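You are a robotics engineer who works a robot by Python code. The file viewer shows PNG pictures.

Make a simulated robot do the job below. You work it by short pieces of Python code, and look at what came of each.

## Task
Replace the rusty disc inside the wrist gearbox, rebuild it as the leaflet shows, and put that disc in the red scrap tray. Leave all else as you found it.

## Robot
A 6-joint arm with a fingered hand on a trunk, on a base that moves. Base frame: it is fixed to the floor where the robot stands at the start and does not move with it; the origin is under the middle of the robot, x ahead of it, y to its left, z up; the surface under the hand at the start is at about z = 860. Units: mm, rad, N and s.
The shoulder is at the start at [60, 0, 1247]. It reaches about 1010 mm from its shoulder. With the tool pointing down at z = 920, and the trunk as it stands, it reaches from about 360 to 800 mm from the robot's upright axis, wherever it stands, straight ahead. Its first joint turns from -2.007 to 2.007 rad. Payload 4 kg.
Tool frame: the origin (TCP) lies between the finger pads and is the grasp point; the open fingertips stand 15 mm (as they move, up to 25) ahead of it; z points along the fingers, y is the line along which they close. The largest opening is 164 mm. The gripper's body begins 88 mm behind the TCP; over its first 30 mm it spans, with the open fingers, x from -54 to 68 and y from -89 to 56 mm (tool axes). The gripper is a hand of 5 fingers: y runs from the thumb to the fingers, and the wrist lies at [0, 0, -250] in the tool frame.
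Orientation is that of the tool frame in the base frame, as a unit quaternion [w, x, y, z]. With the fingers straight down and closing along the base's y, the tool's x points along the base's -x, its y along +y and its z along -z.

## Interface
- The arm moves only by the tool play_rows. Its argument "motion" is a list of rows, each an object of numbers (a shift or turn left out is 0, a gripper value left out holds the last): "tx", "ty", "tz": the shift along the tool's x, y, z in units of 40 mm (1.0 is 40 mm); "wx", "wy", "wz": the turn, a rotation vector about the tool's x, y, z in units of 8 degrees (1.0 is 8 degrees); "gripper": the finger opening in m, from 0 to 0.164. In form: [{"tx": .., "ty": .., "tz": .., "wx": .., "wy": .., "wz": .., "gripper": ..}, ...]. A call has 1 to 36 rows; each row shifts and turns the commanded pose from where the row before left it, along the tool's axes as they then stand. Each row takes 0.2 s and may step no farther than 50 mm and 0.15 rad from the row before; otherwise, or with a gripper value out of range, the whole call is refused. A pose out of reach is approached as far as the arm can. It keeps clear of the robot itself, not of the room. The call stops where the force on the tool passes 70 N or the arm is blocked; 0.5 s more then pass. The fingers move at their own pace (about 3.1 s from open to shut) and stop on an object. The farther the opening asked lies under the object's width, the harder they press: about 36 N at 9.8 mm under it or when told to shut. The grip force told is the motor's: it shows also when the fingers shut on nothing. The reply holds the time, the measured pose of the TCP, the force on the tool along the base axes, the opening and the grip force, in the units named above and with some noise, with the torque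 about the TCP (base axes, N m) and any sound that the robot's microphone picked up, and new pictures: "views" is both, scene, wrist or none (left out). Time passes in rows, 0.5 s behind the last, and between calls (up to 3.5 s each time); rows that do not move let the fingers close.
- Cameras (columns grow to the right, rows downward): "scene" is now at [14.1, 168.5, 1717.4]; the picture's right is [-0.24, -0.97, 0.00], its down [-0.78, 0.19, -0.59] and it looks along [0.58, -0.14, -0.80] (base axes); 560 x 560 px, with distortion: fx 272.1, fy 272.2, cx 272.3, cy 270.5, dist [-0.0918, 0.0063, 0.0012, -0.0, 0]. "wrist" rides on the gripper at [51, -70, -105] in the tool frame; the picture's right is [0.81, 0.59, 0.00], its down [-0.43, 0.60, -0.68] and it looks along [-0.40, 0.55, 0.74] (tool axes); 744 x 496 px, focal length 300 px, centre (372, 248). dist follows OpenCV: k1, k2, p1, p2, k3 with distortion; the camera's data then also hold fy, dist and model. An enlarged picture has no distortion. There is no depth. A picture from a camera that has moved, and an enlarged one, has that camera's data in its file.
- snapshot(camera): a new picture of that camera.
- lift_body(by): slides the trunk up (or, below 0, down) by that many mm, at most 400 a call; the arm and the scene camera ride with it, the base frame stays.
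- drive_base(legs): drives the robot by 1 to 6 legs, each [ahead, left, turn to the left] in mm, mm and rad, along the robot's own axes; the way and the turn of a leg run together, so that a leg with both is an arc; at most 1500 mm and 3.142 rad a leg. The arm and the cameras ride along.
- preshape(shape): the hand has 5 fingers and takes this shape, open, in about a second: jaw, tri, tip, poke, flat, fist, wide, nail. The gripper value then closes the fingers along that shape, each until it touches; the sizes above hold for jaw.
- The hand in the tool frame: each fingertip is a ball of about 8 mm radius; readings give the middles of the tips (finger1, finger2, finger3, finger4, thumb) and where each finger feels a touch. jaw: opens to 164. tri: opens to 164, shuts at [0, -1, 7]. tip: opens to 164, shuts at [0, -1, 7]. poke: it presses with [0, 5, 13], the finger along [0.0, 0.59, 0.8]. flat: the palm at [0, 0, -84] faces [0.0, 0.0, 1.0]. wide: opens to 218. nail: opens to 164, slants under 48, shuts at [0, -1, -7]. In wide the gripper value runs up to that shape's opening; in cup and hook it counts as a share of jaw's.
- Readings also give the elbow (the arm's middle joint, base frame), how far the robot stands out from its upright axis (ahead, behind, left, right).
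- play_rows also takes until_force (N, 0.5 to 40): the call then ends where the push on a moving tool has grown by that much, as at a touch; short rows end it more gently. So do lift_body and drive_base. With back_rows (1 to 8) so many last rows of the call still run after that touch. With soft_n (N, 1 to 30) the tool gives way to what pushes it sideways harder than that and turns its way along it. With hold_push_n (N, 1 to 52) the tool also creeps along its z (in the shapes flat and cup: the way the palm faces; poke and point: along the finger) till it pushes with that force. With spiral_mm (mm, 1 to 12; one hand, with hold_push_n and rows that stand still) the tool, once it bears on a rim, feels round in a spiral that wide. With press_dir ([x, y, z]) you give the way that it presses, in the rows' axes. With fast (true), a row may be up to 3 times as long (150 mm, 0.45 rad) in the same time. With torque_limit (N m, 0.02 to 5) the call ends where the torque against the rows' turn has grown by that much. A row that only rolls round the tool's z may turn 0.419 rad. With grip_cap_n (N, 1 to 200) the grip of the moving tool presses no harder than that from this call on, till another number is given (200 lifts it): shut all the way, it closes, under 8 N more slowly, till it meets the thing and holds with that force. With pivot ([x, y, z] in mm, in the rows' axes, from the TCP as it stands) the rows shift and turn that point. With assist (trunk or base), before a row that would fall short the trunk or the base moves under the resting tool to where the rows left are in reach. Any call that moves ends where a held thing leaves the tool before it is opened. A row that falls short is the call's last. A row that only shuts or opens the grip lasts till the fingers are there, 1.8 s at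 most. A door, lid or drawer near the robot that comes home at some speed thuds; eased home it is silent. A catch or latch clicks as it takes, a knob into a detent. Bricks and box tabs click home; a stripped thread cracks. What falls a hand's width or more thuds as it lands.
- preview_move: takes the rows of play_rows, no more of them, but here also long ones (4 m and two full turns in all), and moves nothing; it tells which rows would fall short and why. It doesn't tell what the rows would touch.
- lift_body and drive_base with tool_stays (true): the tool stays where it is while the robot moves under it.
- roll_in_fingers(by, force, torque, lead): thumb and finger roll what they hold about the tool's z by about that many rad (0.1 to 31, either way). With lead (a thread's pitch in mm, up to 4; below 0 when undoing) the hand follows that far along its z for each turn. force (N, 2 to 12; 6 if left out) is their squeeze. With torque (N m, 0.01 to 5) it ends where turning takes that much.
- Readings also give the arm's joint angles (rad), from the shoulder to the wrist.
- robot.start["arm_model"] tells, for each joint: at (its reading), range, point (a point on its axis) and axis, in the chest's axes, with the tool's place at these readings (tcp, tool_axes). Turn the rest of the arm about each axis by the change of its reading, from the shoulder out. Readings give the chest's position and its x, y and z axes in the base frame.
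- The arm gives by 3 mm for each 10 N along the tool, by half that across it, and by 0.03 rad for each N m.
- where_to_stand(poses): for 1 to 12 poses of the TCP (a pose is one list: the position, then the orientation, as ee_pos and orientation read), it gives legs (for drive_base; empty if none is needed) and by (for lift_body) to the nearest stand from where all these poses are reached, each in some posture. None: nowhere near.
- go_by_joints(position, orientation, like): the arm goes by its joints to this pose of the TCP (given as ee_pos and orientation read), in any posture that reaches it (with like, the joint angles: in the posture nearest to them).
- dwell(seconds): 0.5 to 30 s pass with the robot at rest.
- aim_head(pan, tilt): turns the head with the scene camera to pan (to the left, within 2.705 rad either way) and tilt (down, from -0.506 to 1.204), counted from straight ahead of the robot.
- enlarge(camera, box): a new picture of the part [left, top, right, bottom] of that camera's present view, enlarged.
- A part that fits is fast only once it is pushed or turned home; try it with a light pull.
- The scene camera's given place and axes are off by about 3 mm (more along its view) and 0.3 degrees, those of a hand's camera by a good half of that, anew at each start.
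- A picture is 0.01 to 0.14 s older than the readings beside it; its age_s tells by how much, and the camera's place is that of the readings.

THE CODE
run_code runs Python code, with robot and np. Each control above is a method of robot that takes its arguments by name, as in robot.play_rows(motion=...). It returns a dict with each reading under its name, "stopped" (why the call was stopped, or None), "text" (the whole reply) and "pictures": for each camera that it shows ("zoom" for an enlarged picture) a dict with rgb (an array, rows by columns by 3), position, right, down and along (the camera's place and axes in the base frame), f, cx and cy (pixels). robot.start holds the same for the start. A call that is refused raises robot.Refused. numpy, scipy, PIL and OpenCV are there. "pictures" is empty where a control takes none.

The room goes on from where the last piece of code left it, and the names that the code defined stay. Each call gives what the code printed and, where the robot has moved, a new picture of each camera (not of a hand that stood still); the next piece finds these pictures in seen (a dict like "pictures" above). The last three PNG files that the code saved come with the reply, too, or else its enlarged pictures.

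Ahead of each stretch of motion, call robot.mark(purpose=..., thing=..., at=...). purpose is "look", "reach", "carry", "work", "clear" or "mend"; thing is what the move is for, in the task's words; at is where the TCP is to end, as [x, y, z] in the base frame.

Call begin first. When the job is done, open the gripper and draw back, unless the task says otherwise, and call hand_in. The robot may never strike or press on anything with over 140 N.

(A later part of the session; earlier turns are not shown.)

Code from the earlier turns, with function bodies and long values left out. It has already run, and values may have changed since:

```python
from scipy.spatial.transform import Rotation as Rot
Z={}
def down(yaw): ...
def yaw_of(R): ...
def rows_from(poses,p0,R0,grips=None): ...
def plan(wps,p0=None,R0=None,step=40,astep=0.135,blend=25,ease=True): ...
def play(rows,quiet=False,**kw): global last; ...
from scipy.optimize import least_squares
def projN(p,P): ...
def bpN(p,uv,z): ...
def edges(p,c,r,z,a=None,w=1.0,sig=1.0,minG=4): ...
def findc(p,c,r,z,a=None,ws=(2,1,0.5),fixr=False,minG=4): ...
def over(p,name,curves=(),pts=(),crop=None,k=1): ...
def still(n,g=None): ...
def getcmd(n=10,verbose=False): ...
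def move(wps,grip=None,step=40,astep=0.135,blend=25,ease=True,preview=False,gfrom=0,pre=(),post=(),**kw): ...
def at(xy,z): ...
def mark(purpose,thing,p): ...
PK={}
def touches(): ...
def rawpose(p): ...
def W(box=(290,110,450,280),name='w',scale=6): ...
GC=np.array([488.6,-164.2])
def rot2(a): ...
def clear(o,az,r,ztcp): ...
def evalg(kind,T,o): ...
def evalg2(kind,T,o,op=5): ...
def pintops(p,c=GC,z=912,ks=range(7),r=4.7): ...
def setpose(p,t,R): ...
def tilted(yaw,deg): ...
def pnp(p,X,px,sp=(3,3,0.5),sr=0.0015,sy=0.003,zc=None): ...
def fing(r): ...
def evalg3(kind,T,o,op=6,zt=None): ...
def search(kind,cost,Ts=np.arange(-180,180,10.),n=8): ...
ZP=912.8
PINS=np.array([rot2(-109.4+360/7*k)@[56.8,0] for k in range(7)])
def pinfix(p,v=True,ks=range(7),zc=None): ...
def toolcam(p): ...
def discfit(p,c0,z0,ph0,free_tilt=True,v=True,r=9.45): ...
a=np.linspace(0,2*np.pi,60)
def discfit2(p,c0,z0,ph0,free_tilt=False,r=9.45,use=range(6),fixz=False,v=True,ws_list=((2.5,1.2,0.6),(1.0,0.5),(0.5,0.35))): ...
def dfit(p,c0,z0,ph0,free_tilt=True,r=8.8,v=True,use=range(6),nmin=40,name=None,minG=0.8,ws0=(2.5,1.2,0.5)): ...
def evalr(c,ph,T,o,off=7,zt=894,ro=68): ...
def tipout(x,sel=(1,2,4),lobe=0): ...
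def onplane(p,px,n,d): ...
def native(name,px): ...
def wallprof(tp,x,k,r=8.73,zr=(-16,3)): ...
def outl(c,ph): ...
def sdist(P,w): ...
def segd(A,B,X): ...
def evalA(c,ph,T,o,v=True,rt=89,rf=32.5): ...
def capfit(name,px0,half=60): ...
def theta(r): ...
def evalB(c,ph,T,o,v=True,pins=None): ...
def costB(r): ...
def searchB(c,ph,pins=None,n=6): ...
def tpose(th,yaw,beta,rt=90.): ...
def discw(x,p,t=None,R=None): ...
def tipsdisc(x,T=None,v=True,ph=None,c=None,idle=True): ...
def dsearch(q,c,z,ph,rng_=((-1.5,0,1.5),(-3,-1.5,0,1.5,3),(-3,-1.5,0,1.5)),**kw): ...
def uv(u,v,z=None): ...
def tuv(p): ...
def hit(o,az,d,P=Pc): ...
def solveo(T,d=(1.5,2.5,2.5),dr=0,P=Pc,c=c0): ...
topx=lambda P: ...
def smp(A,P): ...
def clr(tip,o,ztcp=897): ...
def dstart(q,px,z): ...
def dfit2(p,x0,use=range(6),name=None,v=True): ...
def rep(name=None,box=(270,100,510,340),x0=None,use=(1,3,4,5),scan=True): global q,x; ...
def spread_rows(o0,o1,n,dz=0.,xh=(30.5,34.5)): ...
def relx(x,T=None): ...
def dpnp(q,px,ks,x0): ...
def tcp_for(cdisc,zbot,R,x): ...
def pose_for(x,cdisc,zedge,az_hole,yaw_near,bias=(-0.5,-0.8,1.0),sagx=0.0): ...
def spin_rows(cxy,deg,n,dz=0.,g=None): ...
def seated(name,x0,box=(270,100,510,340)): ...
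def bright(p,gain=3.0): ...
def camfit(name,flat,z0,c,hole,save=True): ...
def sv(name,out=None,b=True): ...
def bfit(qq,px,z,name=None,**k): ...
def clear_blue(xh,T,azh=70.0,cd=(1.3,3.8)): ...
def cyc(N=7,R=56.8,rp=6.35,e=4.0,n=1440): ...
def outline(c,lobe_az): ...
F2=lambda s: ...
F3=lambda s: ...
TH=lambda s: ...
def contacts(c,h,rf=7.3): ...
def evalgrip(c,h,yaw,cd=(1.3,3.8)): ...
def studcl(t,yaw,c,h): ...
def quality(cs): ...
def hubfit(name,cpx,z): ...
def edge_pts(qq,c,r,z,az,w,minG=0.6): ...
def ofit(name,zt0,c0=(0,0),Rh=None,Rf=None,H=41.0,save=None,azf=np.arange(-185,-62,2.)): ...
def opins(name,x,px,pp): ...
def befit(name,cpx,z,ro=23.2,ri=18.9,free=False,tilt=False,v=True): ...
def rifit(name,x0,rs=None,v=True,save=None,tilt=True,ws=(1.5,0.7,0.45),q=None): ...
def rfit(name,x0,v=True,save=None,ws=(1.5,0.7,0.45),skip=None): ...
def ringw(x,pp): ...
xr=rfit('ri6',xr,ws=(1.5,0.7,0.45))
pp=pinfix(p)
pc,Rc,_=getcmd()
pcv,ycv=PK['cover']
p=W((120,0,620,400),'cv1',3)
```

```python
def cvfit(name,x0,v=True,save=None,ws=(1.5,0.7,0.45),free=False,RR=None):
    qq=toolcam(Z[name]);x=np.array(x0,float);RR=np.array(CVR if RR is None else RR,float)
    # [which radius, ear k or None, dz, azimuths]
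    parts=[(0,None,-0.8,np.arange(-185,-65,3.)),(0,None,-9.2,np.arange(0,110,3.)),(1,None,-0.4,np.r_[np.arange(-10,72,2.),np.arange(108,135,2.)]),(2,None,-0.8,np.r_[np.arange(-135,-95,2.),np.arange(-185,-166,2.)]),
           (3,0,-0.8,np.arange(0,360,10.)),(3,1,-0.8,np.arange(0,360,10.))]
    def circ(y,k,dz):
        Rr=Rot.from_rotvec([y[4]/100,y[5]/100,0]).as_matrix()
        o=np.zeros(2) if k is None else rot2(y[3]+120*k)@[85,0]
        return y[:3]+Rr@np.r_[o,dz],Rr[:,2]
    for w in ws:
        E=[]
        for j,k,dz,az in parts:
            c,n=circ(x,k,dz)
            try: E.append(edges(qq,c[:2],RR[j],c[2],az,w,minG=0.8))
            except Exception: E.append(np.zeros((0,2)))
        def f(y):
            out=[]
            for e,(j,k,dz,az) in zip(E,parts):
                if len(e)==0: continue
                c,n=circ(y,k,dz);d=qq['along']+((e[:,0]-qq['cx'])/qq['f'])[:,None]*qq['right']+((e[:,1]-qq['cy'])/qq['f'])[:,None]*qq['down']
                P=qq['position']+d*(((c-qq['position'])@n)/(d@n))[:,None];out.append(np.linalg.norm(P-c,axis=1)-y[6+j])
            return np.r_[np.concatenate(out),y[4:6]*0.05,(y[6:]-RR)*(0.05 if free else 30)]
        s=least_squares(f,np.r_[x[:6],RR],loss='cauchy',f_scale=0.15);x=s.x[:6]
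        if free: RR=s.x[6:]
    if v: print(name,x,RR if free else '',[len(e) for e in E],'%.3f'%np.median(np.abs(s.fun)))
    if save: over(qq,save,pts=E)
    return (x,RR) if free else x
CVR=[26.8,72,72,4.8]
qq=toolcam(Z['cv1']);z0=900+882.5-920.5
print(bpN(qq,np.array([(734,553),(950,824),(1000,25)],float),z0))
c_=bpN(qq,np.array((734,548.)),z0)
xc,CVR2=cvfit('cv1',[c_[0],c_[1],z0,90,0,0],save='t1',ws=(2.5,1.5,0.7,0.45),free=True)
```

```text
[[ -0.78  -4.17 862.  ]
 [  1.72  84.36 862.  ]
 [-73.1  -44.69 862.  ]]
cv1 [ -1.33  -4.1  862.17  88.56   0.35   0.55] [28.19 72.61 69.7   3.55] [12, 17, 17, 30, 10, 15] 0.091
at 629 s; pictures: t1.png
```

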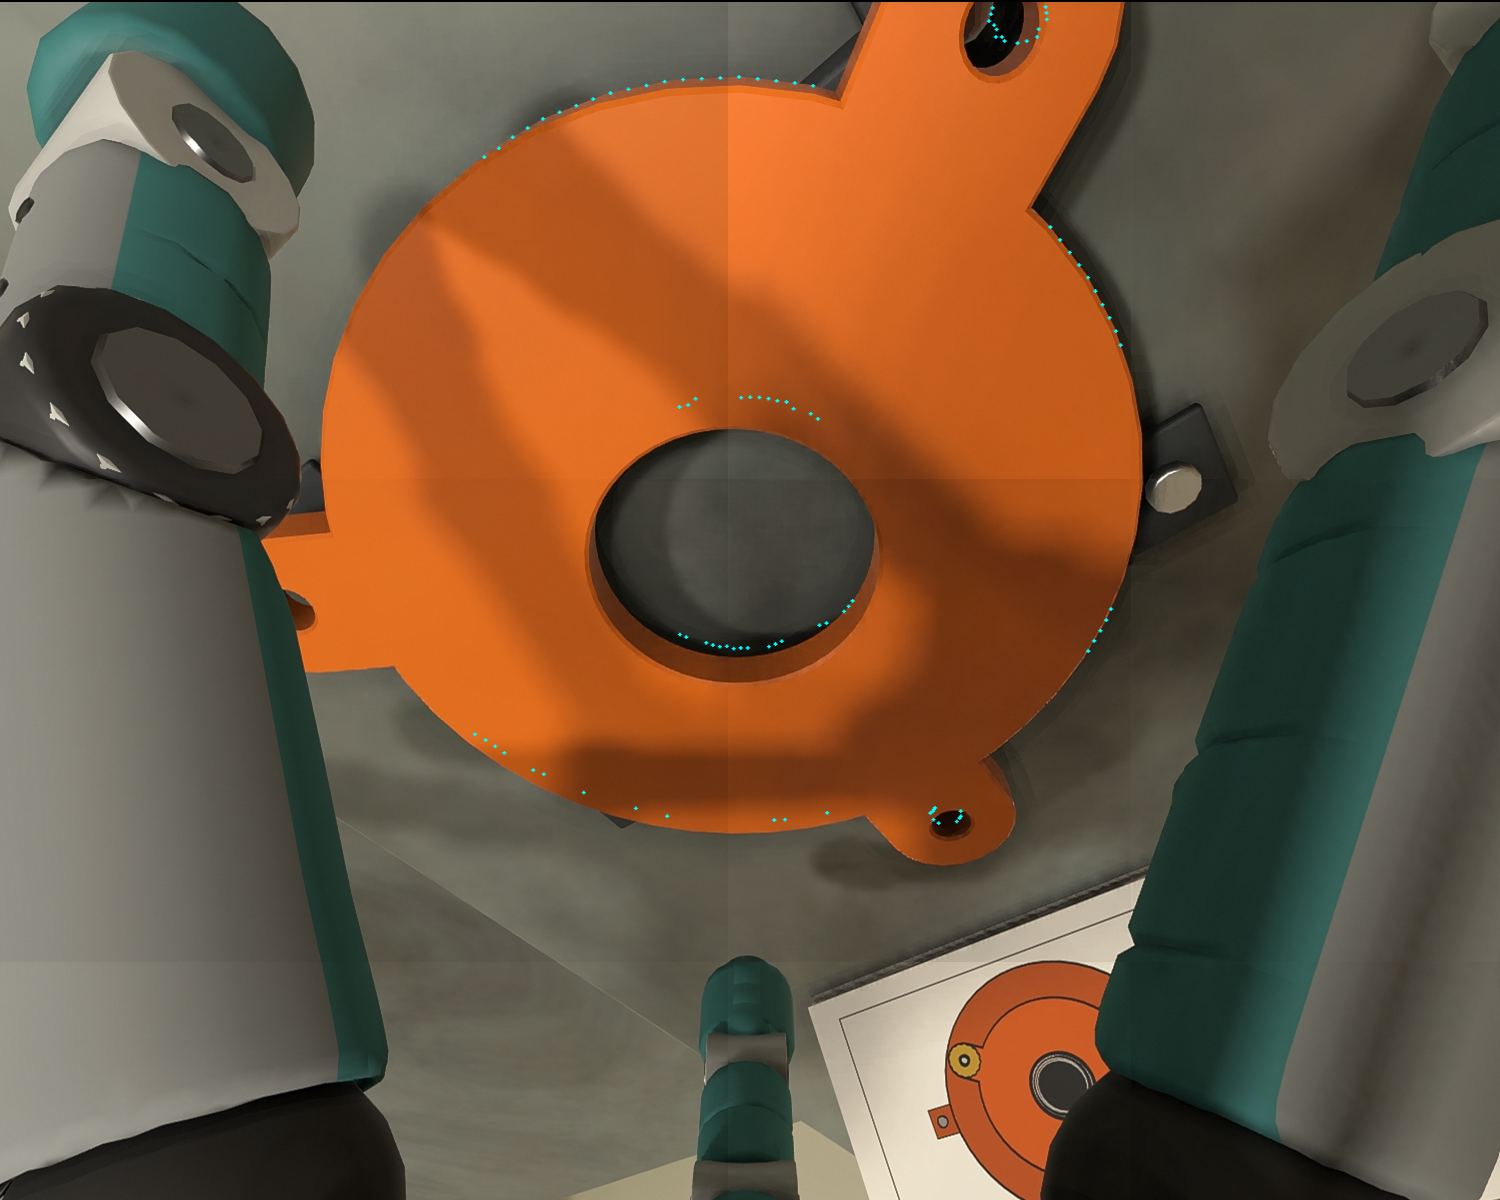

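```python
c_=bpN(qq,np.array([(734,428.),(734,684)]),z0).mean(0);print(c_)
xc,CVR2=cvfit('cv1',[c_[0],c_[1],z0,89.6,0,0],save='t1',ws=(1.6,1.0,0.7,0.45),free=True)
```

```text
[  1.38  -1.3  862.  ]
cv1 [  0.75  -2.1  863.96  89.88   0.11  -0.29] [26.35 71.71 71.87  4.6 ] [40, 37, 55, 28, 36, 24] 0.036
at 629 s; pictures: t1.png
```

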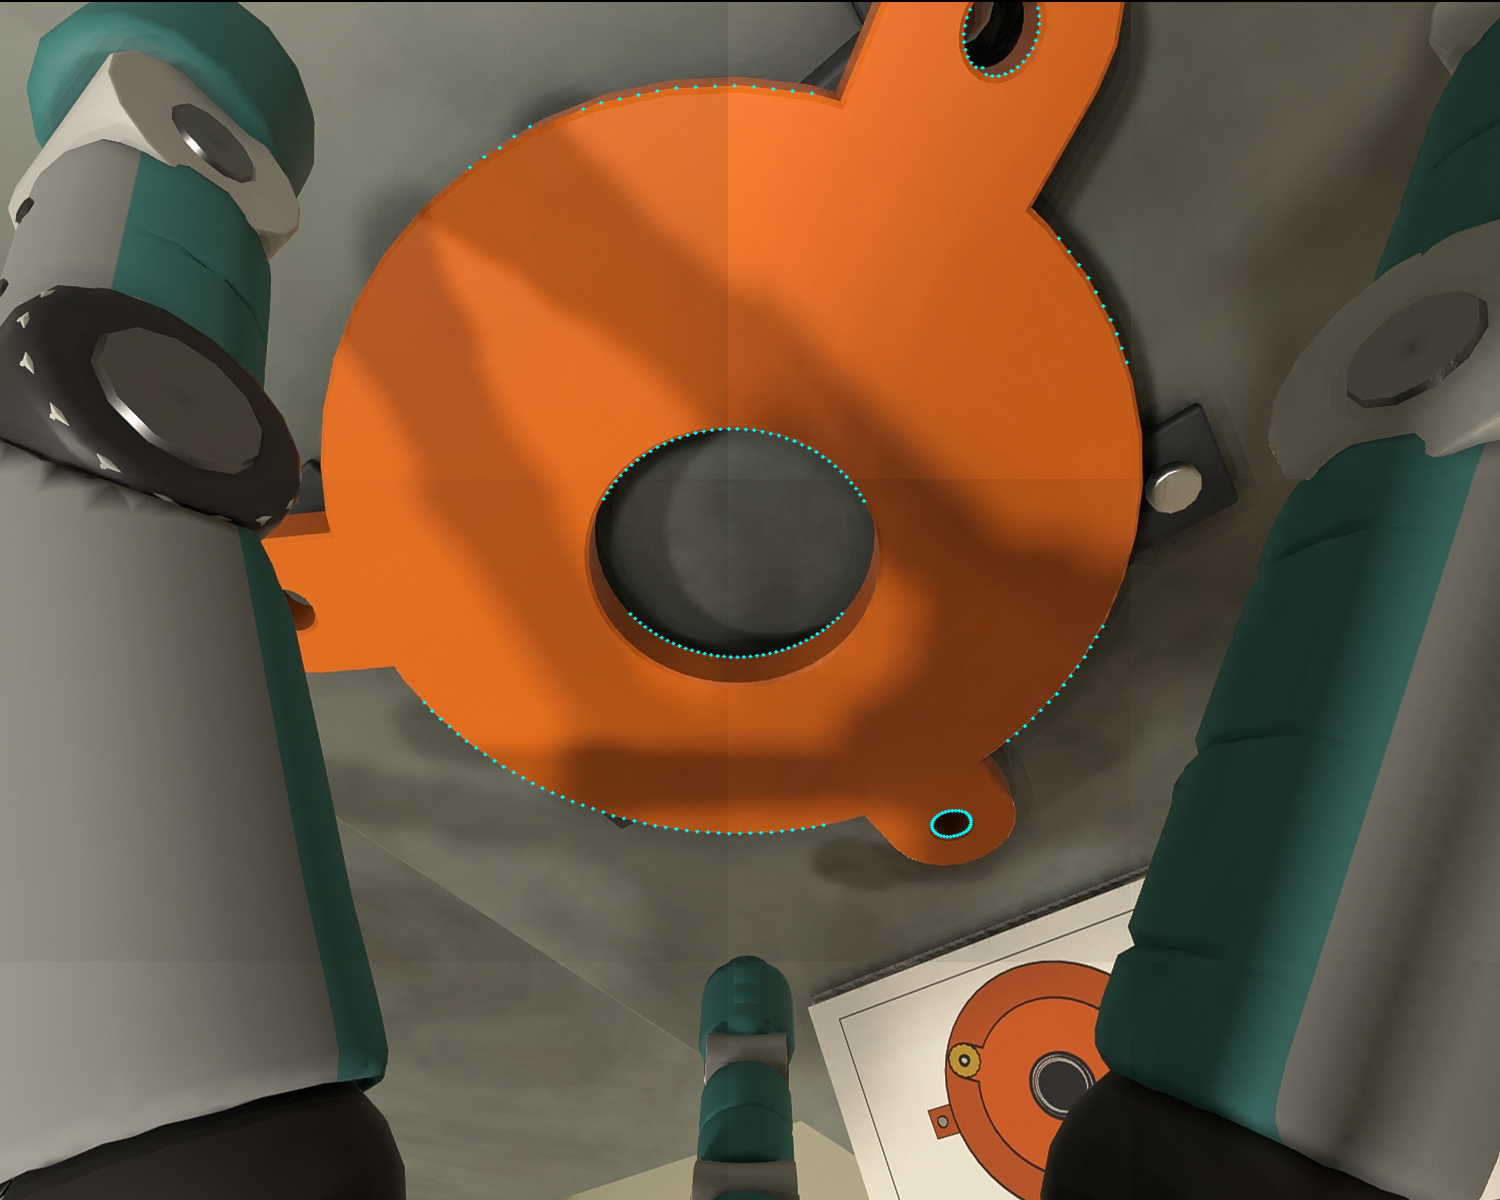

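```python
CVR=[26.35,71.71,71.87,4.6]
pc,Rc,_=getcmd()
tg=pc[:2]+np.array([-1.8,0.0])
move([(at(tg,884.6),down(ycv))],step=11,until_force=4)
print(touches())
p=W((120,0,620,400),'cv2',3);xc=cvfit('cv2',[0,0,899.5,89.9,0,0],ws=(2.0,1.2,0.7,0.45))
play([{'gripper':0.0}]+still(3),grip_cap_n=16)
print(touches())
p=W((120,0,620,400),'cv3',3);xc=cvfit('cv3',xc,ws=(1.6,1.0,0.7,0.45),save='t1')
cvfit('c1',[0,0,896.5,90,0,0],ws=(2.0,1.2,0.7,0.45));cvfit('c3',[0,0,894.5,90,0,0],ws=(2.0,1.2,0.7,0.45));
```

```text
{'stopped': None, 'time_s': 631.0, 'ee_pos': [393.7, -586.3, 886.5], 'force': [-0.3, -0.4, -0.1], 'moment': [-0.02, 0.01, 0.0], 'grip_width': 163.7, 'finger_force': 0.2, 'joint angles': [0.82, 0.974, 0.0, 1.442, 0.0, 0.726, -0.812]} yaw -109.5 zaxis [   0.    0. -100.]
   > joints allow a turn about the tool's z of: [3.84, -2.094]
   > stops so far: 2, the hardest at 105 N
[None, None, None, None, None]
cv2 [ -0.47  -0.56 899.82  89.86   0.19  -0.42]  [40, 37, 22, 30, 36, 34] 0.042
{'stopped': None, 'time_s': 633.0, 'ee_pos': [394.1, -586.2, 886.3], 'force': [1.3, -0.7, 1.1], 'moment': [0.02, 0.03, -0.01], 'grip_width': 138.1, 'finger_force': 16.0, 'joint angles': [0.82, 0.976, 0.0, 1.44, 0.0, 0.726, -0.81]} yaw -109.5 zaxis [  -0.3    0.  -100. ]
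   > mean force: [0.42, -0.07, -0.05]
   > touch: [-, [42.4, 57.5, 6.3], [-41.9, 58.6, 7.1], -, [-0.5, -72.9, 6.3]]
   > joints allow a turn about the tool's z of: [3.84, -2.094]
   > stops so far: 2, the hardest at 105 N
[None, [42.4, 57.5, 6.3], [-41.9, 58.6, 7.1], None, [-0.5, -72.9, 6.3]]
cv3 [ -0.06  -1.13 899.98  89.9    0.28  -0.42]  [40, 37, 19, 26, 36, 31] 0.040
c1 [ -0.91  -0.22 897.56  90.35   0.99  -0.34]  [34, 10, 12, 28, 19, 22] 0.091
c3 [ -1.26  -1.6  897.08  90.04   0.65  -0.76]  [40, 37, 15, 28, 36, 26] 0.046
at 633 s; pictures: scene, wrist, cv2.png, cv3.png, t1.png
```

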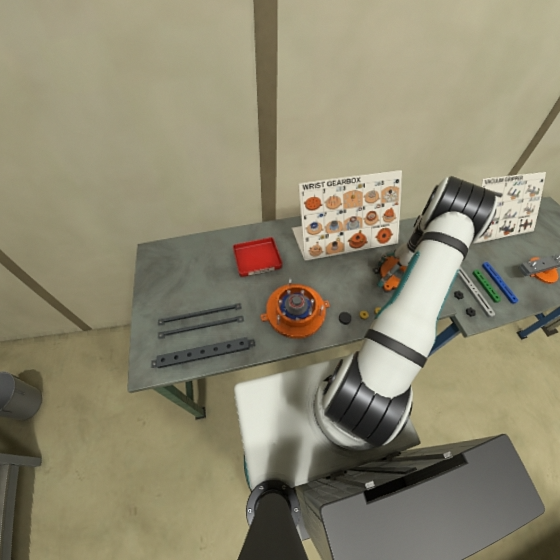

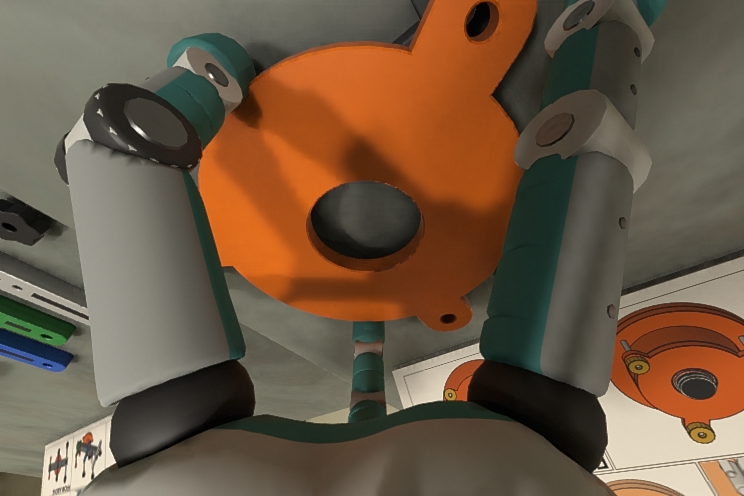

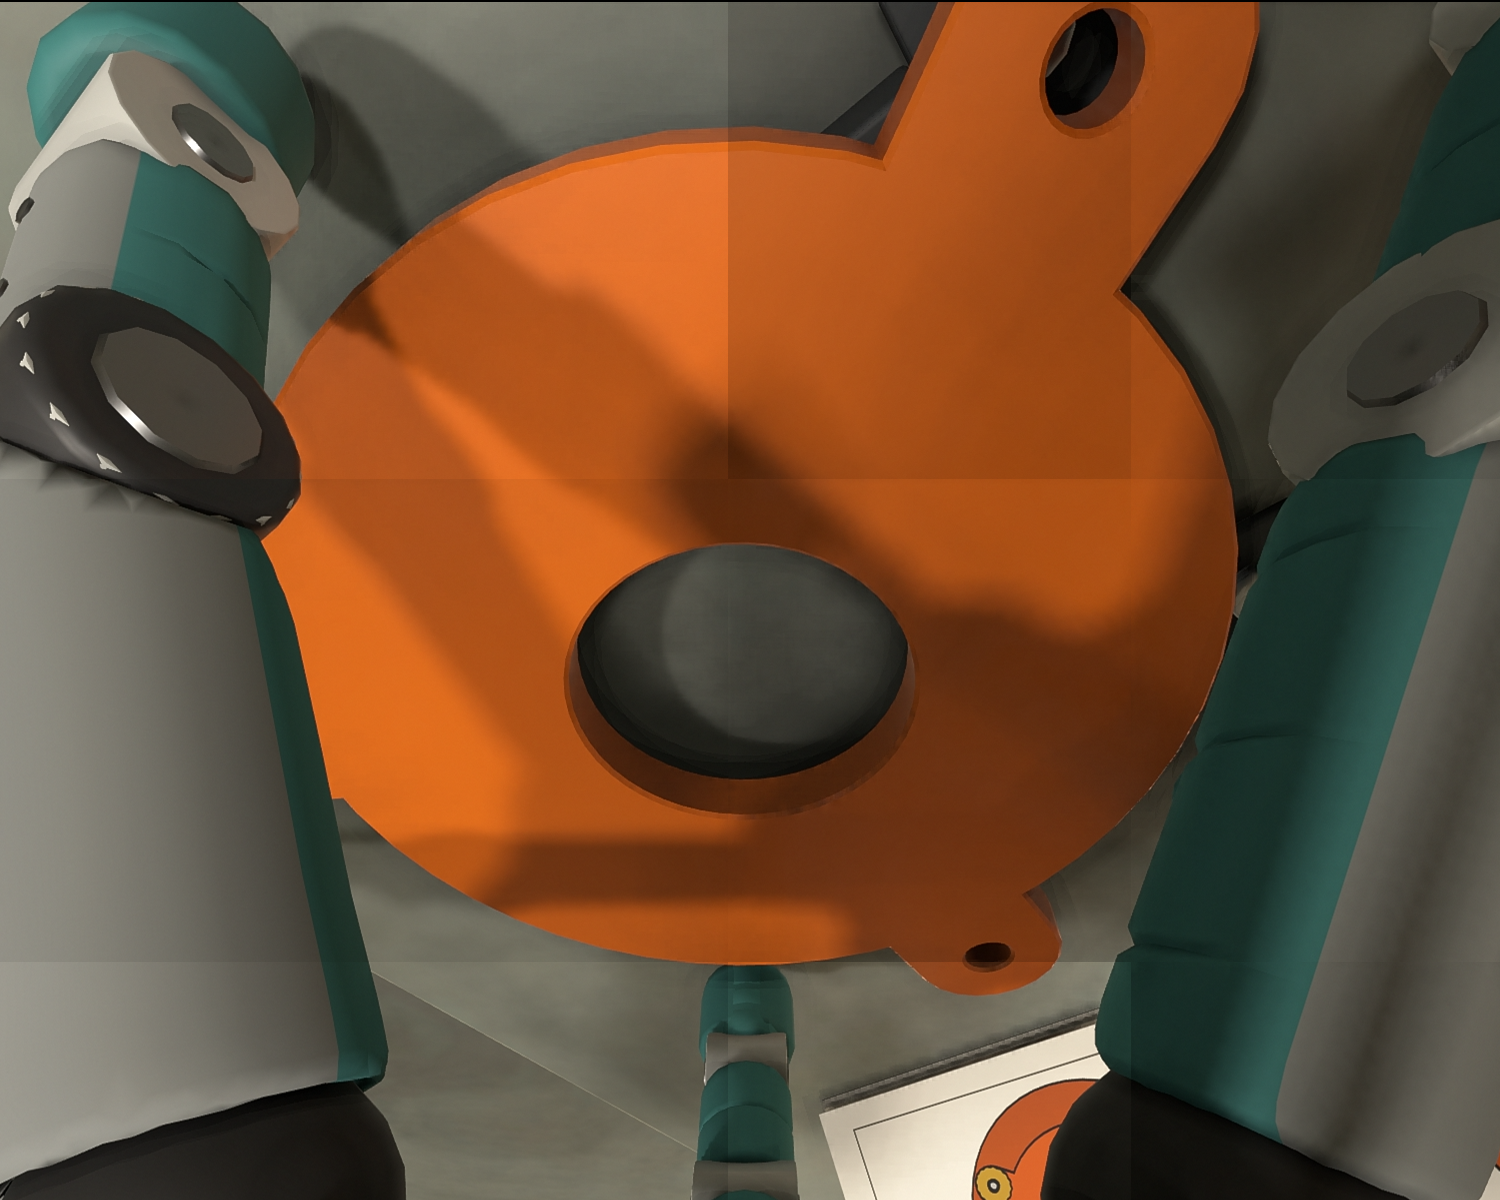

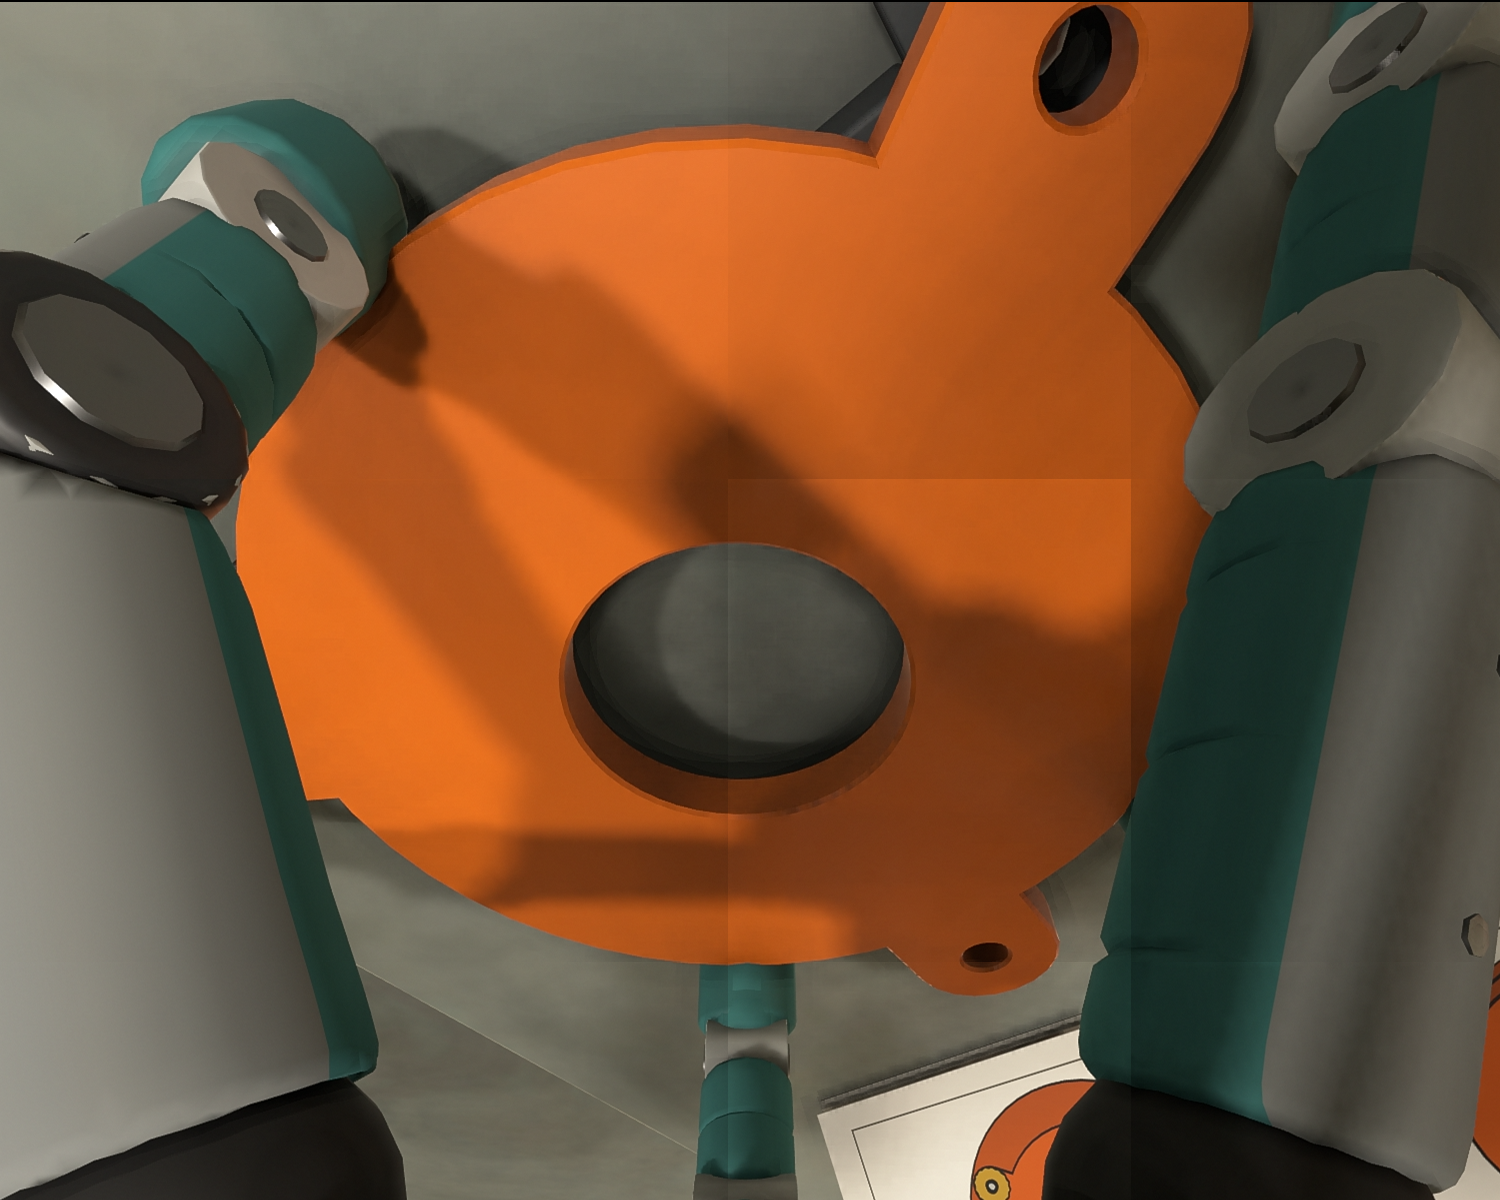

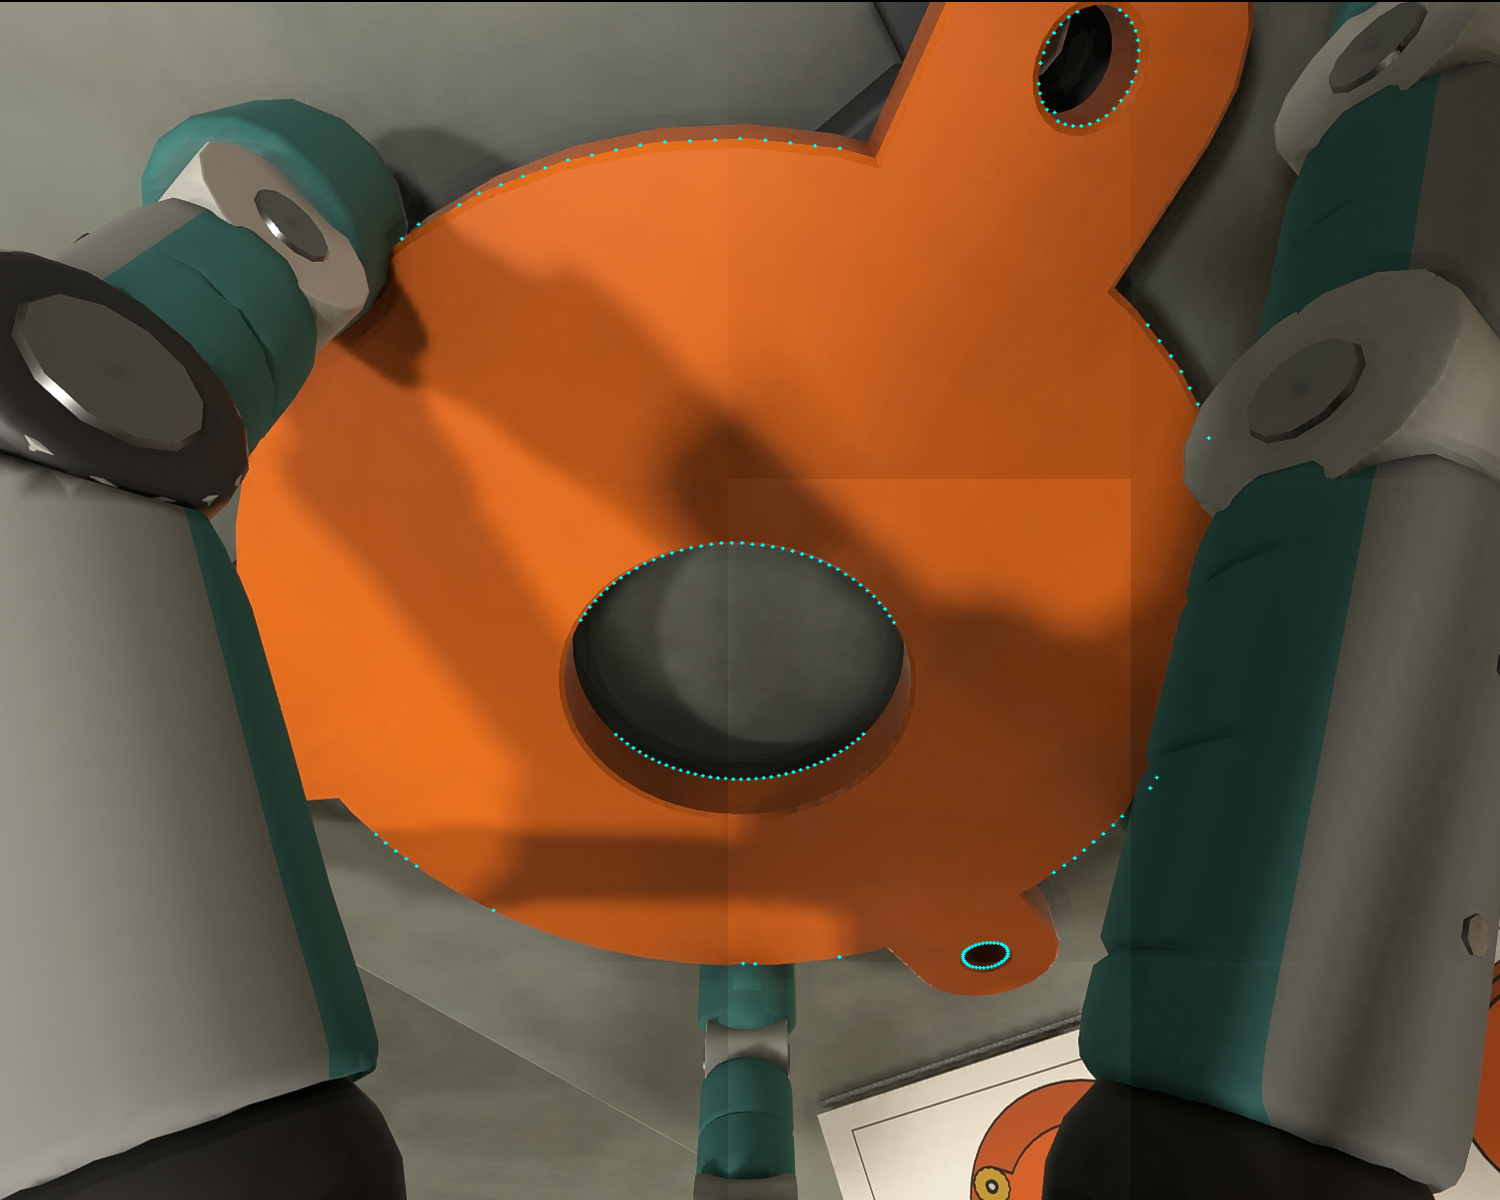

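```python
pc,Rc,_=getcmd()
YV=-19.4-xc[3]
tg=GC-rot2(YV)@xc[:2]+[0.9,-0.4]
mark('carry','cover',at(tg,930))
ps1,p0,R0=plan([(at(pc,896),Rc)],pc,Rc,step=5,ease=False)
ps2,_,_=plan([(at(pc,990),Rc),(at(tg,990),down(YV)),(at(tg,974),down(YV))],ps1[-1][0],ps1[-1][1],step=26,blend=16)
ps3,_,_=plan([(at(tg,961),down(YV))],ps2[-1][0],ps2[-1][1],step=6)
rows=rows_from(ps1+ps2+ps3,p0,R0)+still(2);print(len(rows))
play(rows)
print(touches())
p=W((120,0,620,400),'cv4',3);xc=cvfit('cv4',xc,ws=(1.6,1.0,0.7,0.45),save='t1');print(p['true'][0][:2]-GC,p['true'][0][2],yaw_of(p['true'][1]))
```

```text
31
{'stopped': None, 'time_s': 640.0, 'ee_pos': [491.6, -164.4, 961.9], 'force': [-0.4, -0.4, -3.7], 'moment': [-0.01, -0.03, 0.01], 'grip_width': 141.5, 'finger_force': 16.2, 'joint angles': [0.047, 0.374, 0.0, 2.33, 0.0, 0.438, -0.038]} yaw -109.5 zaxis [  -0.2   -0.1 -100. ]
   > mean force: [0.22, 0.02, -4.37]
   > touch: [-, [41.8, 57.3, 7.0], [-42.2, 57.2, 6.6], [-84.5, -34.3, 1.8], [-0.1, -73.1, 5.8]]
   > joints allow a turn about the tool's z of: [2.967, -2.967]
   > stops so far: 2, the hardest at 105 N
[None, [41.8, 57.3, 7.0], [-42.2, 57.2, 6.6], [-84.5, -34.3, 1.8], [-0.1, -73.1, 5.8]]
cv4 [ -0.11  -1.57 899.6   89.99   0.04  -0.14]  [39, 37, 48, 26, 32, 30] 0.049
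[1.45 0.37] 959.9182706308744 -109.46555051510866
at 640 s; pictures: scene, wrist, cv4.png, t1.png
```

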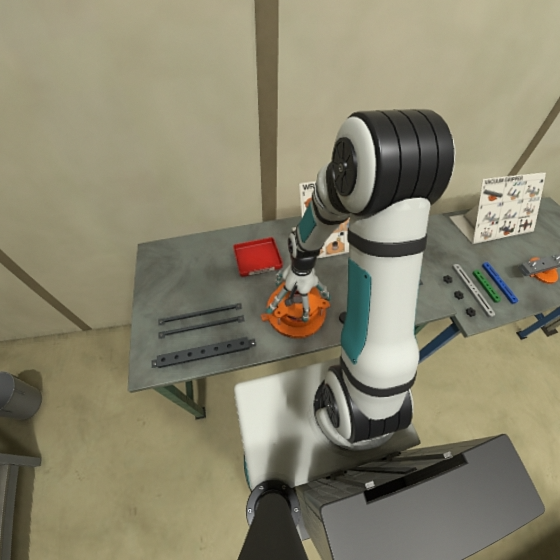

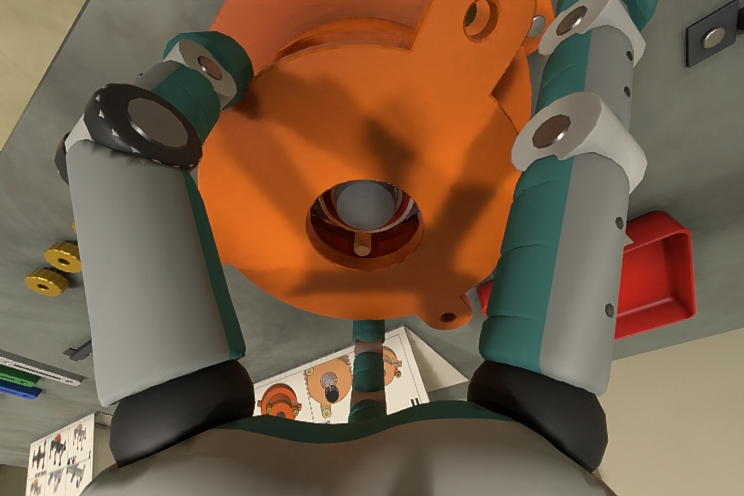

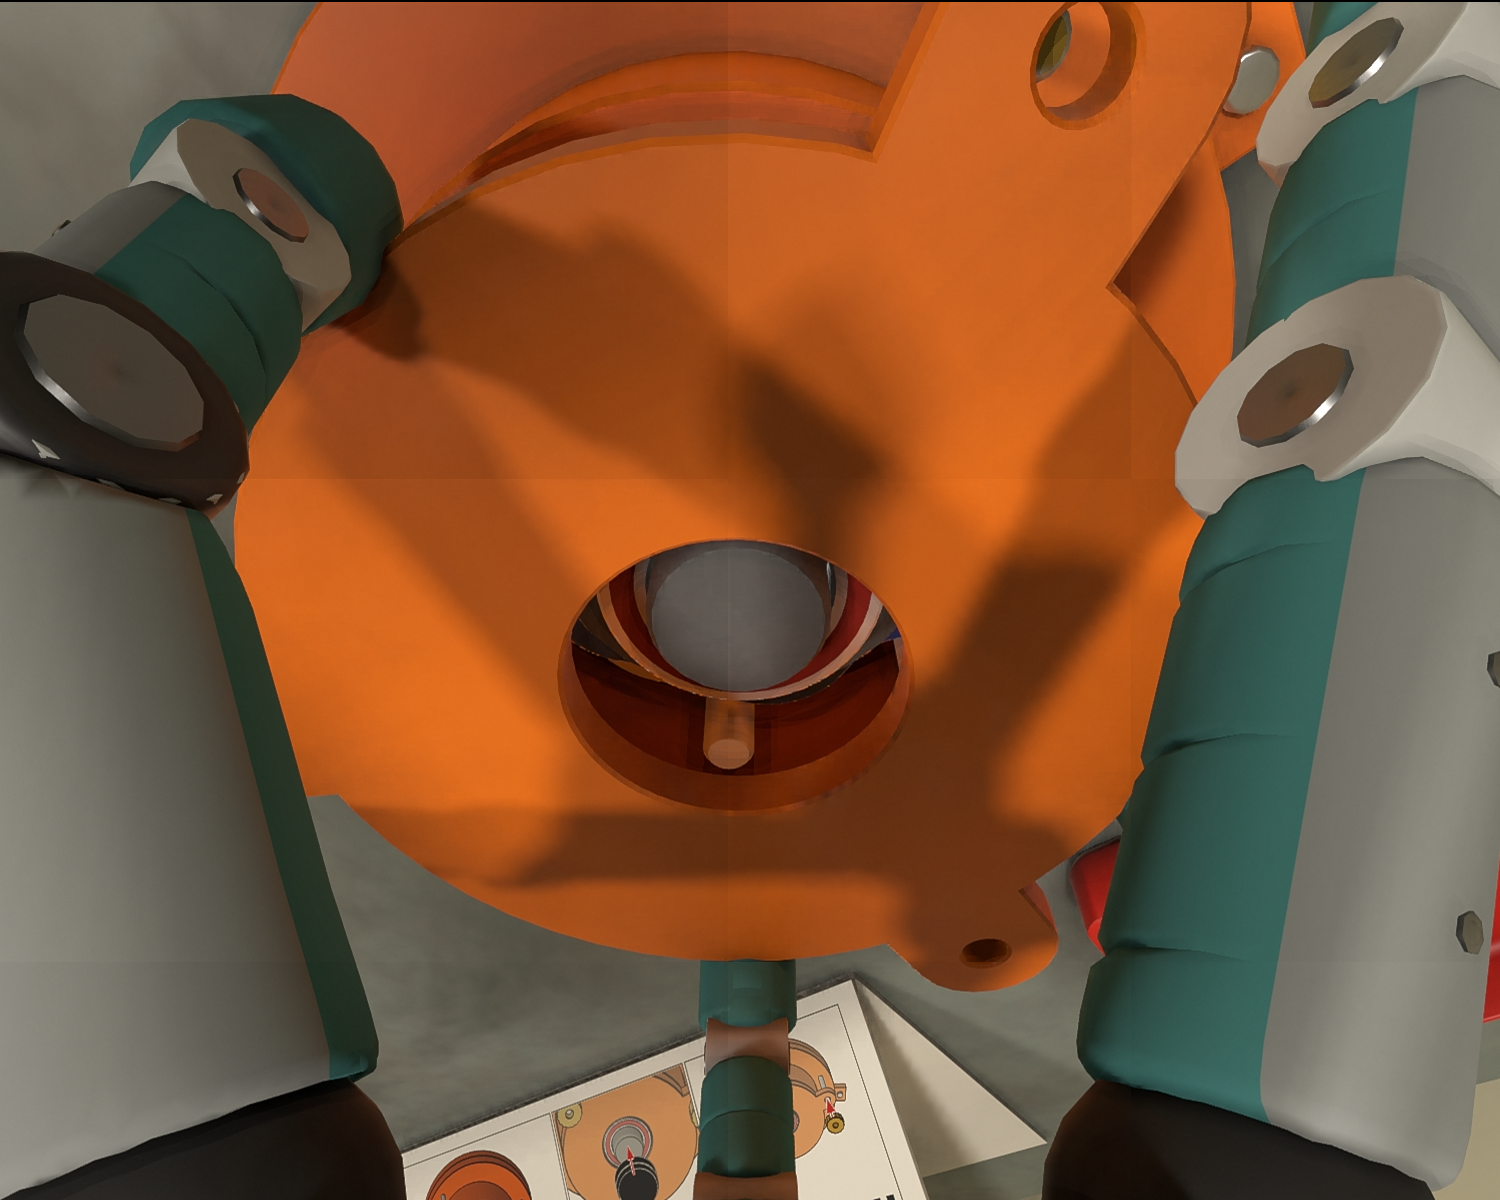

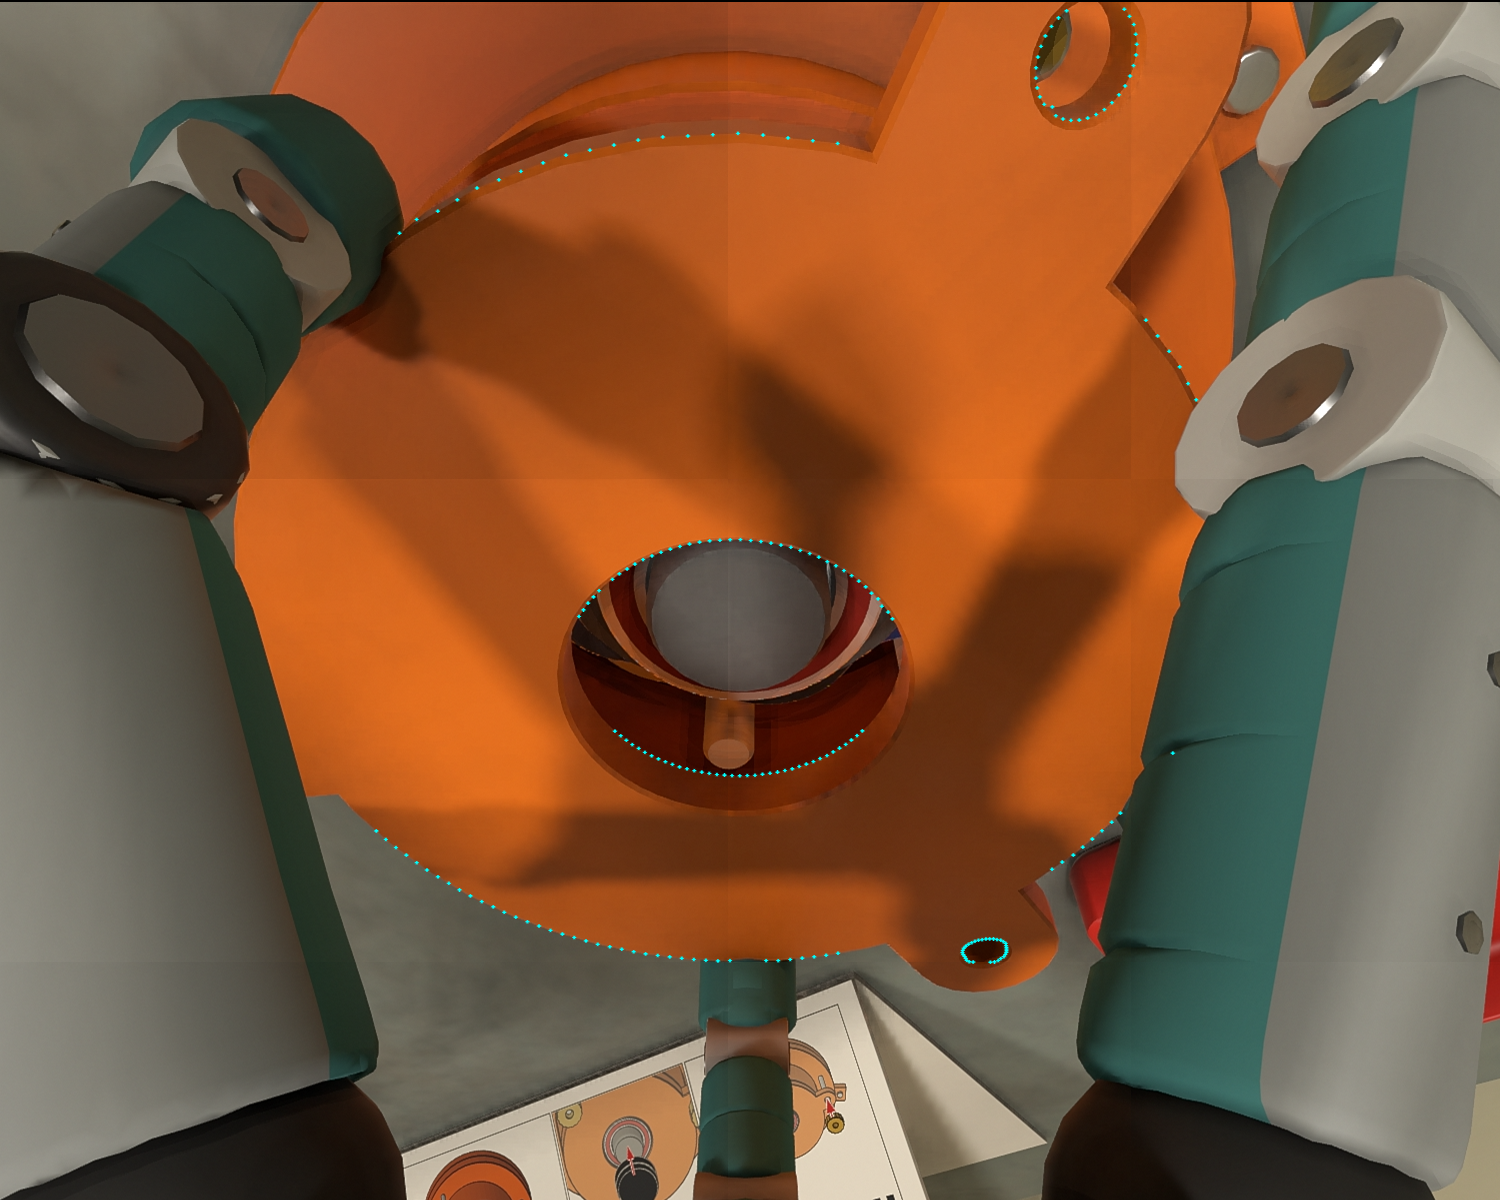

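```python
p=W((320,160,420,280),'cv5',6);qq=bright(toolcam(p));t,R=p['true'];print(t,yaw_of(R),R[:2,2]*100)
ts=np.array([rawpose(robot.snapshot(camera='wrist')['pictures']['wrist'])[0] for i in range(6)]);print(ts.mean(0),ts.std(0),getcmd()[0])
M=R@down(0).T
for zt in (960,961,962):
    z=900+941.3-zt
    xx,uvv,qo=findc(qq,[0,0],14.78,z,a=np.arange(0,360,3.),ws=(1.5,0.8,0.4),minG=0.5)
    c_=bpN(qq,projN(qq,np.r_[xx[:2],z]),z)
    tcp=np.array([0.38,0.79])-(M@np.r_[xx[:2],z-900])[:2]
    zp=900+ZP-zt
    pin=bpN(qq,np.array([(729/3+120-320)*6+1,(752/3-160)*6+1]),zp)
    xp,uvp,qp=findc(qq,pin[:2],4.7,zp,a=np.arange(0,360,6.),ws=(1.2,0.6,0.4),minG=0.5)
    tcp2=PINS[1]-(M@np.r_[xp[:2],zp-900])[:2]
    print(zt,'hub',xx,qo,'tcp',tcp,'| pin',xp,qp,'tcp',tcp2,'| cover',tcp+(M@(xc[:3]-[0,0,900]))[:2])
over(qq,'t1',pts=[uvv,uvp])
p=W((440,0,520,60),'cv6',6);sv('cv6')
qq=toolcam(p)
for zt in (961,):
    cs=np.linalg.inv(M)@(np.r_[rot2(100.6)@[85,0],944]-np.r_[1.6,0.0,zt])+[0,0,900]
    over(bright(qq),'t2',curves=[np.c_[cs[:2]+r_*np.c_[np.cos(a),np.sin(a)],0*a+cs[2]-dz] for r_,dz in ((3.0,0),(4.0,1.0))],k=2)
```

```text
[ 490.05 -163.83  959.92] -109.46555051510866 [-0.07 -0.  ]
[ 490.05 -163.83  959.92] [0. 0. 0.] [ 490.54 -164.3   960.77]
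960 hub [ 0.11 -0.73 15.58] (81, 95, 0.159) tcp [1.11 0.66] | pin [35.92 42.04  4.85] (56, 56, 0.041) tcp [ 2.49 -0.28] | cover [-0.33  1.28]
961 hub [ 0.12 -1.23 14.7 ] (112, 115, 0.101) tcp [1.59 0.5 ] | pin [36.51 42.77  4.89] (56, 56, 0.042) tcp [1.99 0.52] | cover [0.14 1.12]
962 hub [ 0.56 -0.67 14.81] (112, 116, 0.101) tcp [1.21 1.09] | pin [37.1  43.51  4.92] (56, 56, 0.042) tcp [1.5  1.32] | cover [-0.23  1.72]
at 640 s; pictures: scene, wrist, cv6.png, cv6_v.png, t2.png
```

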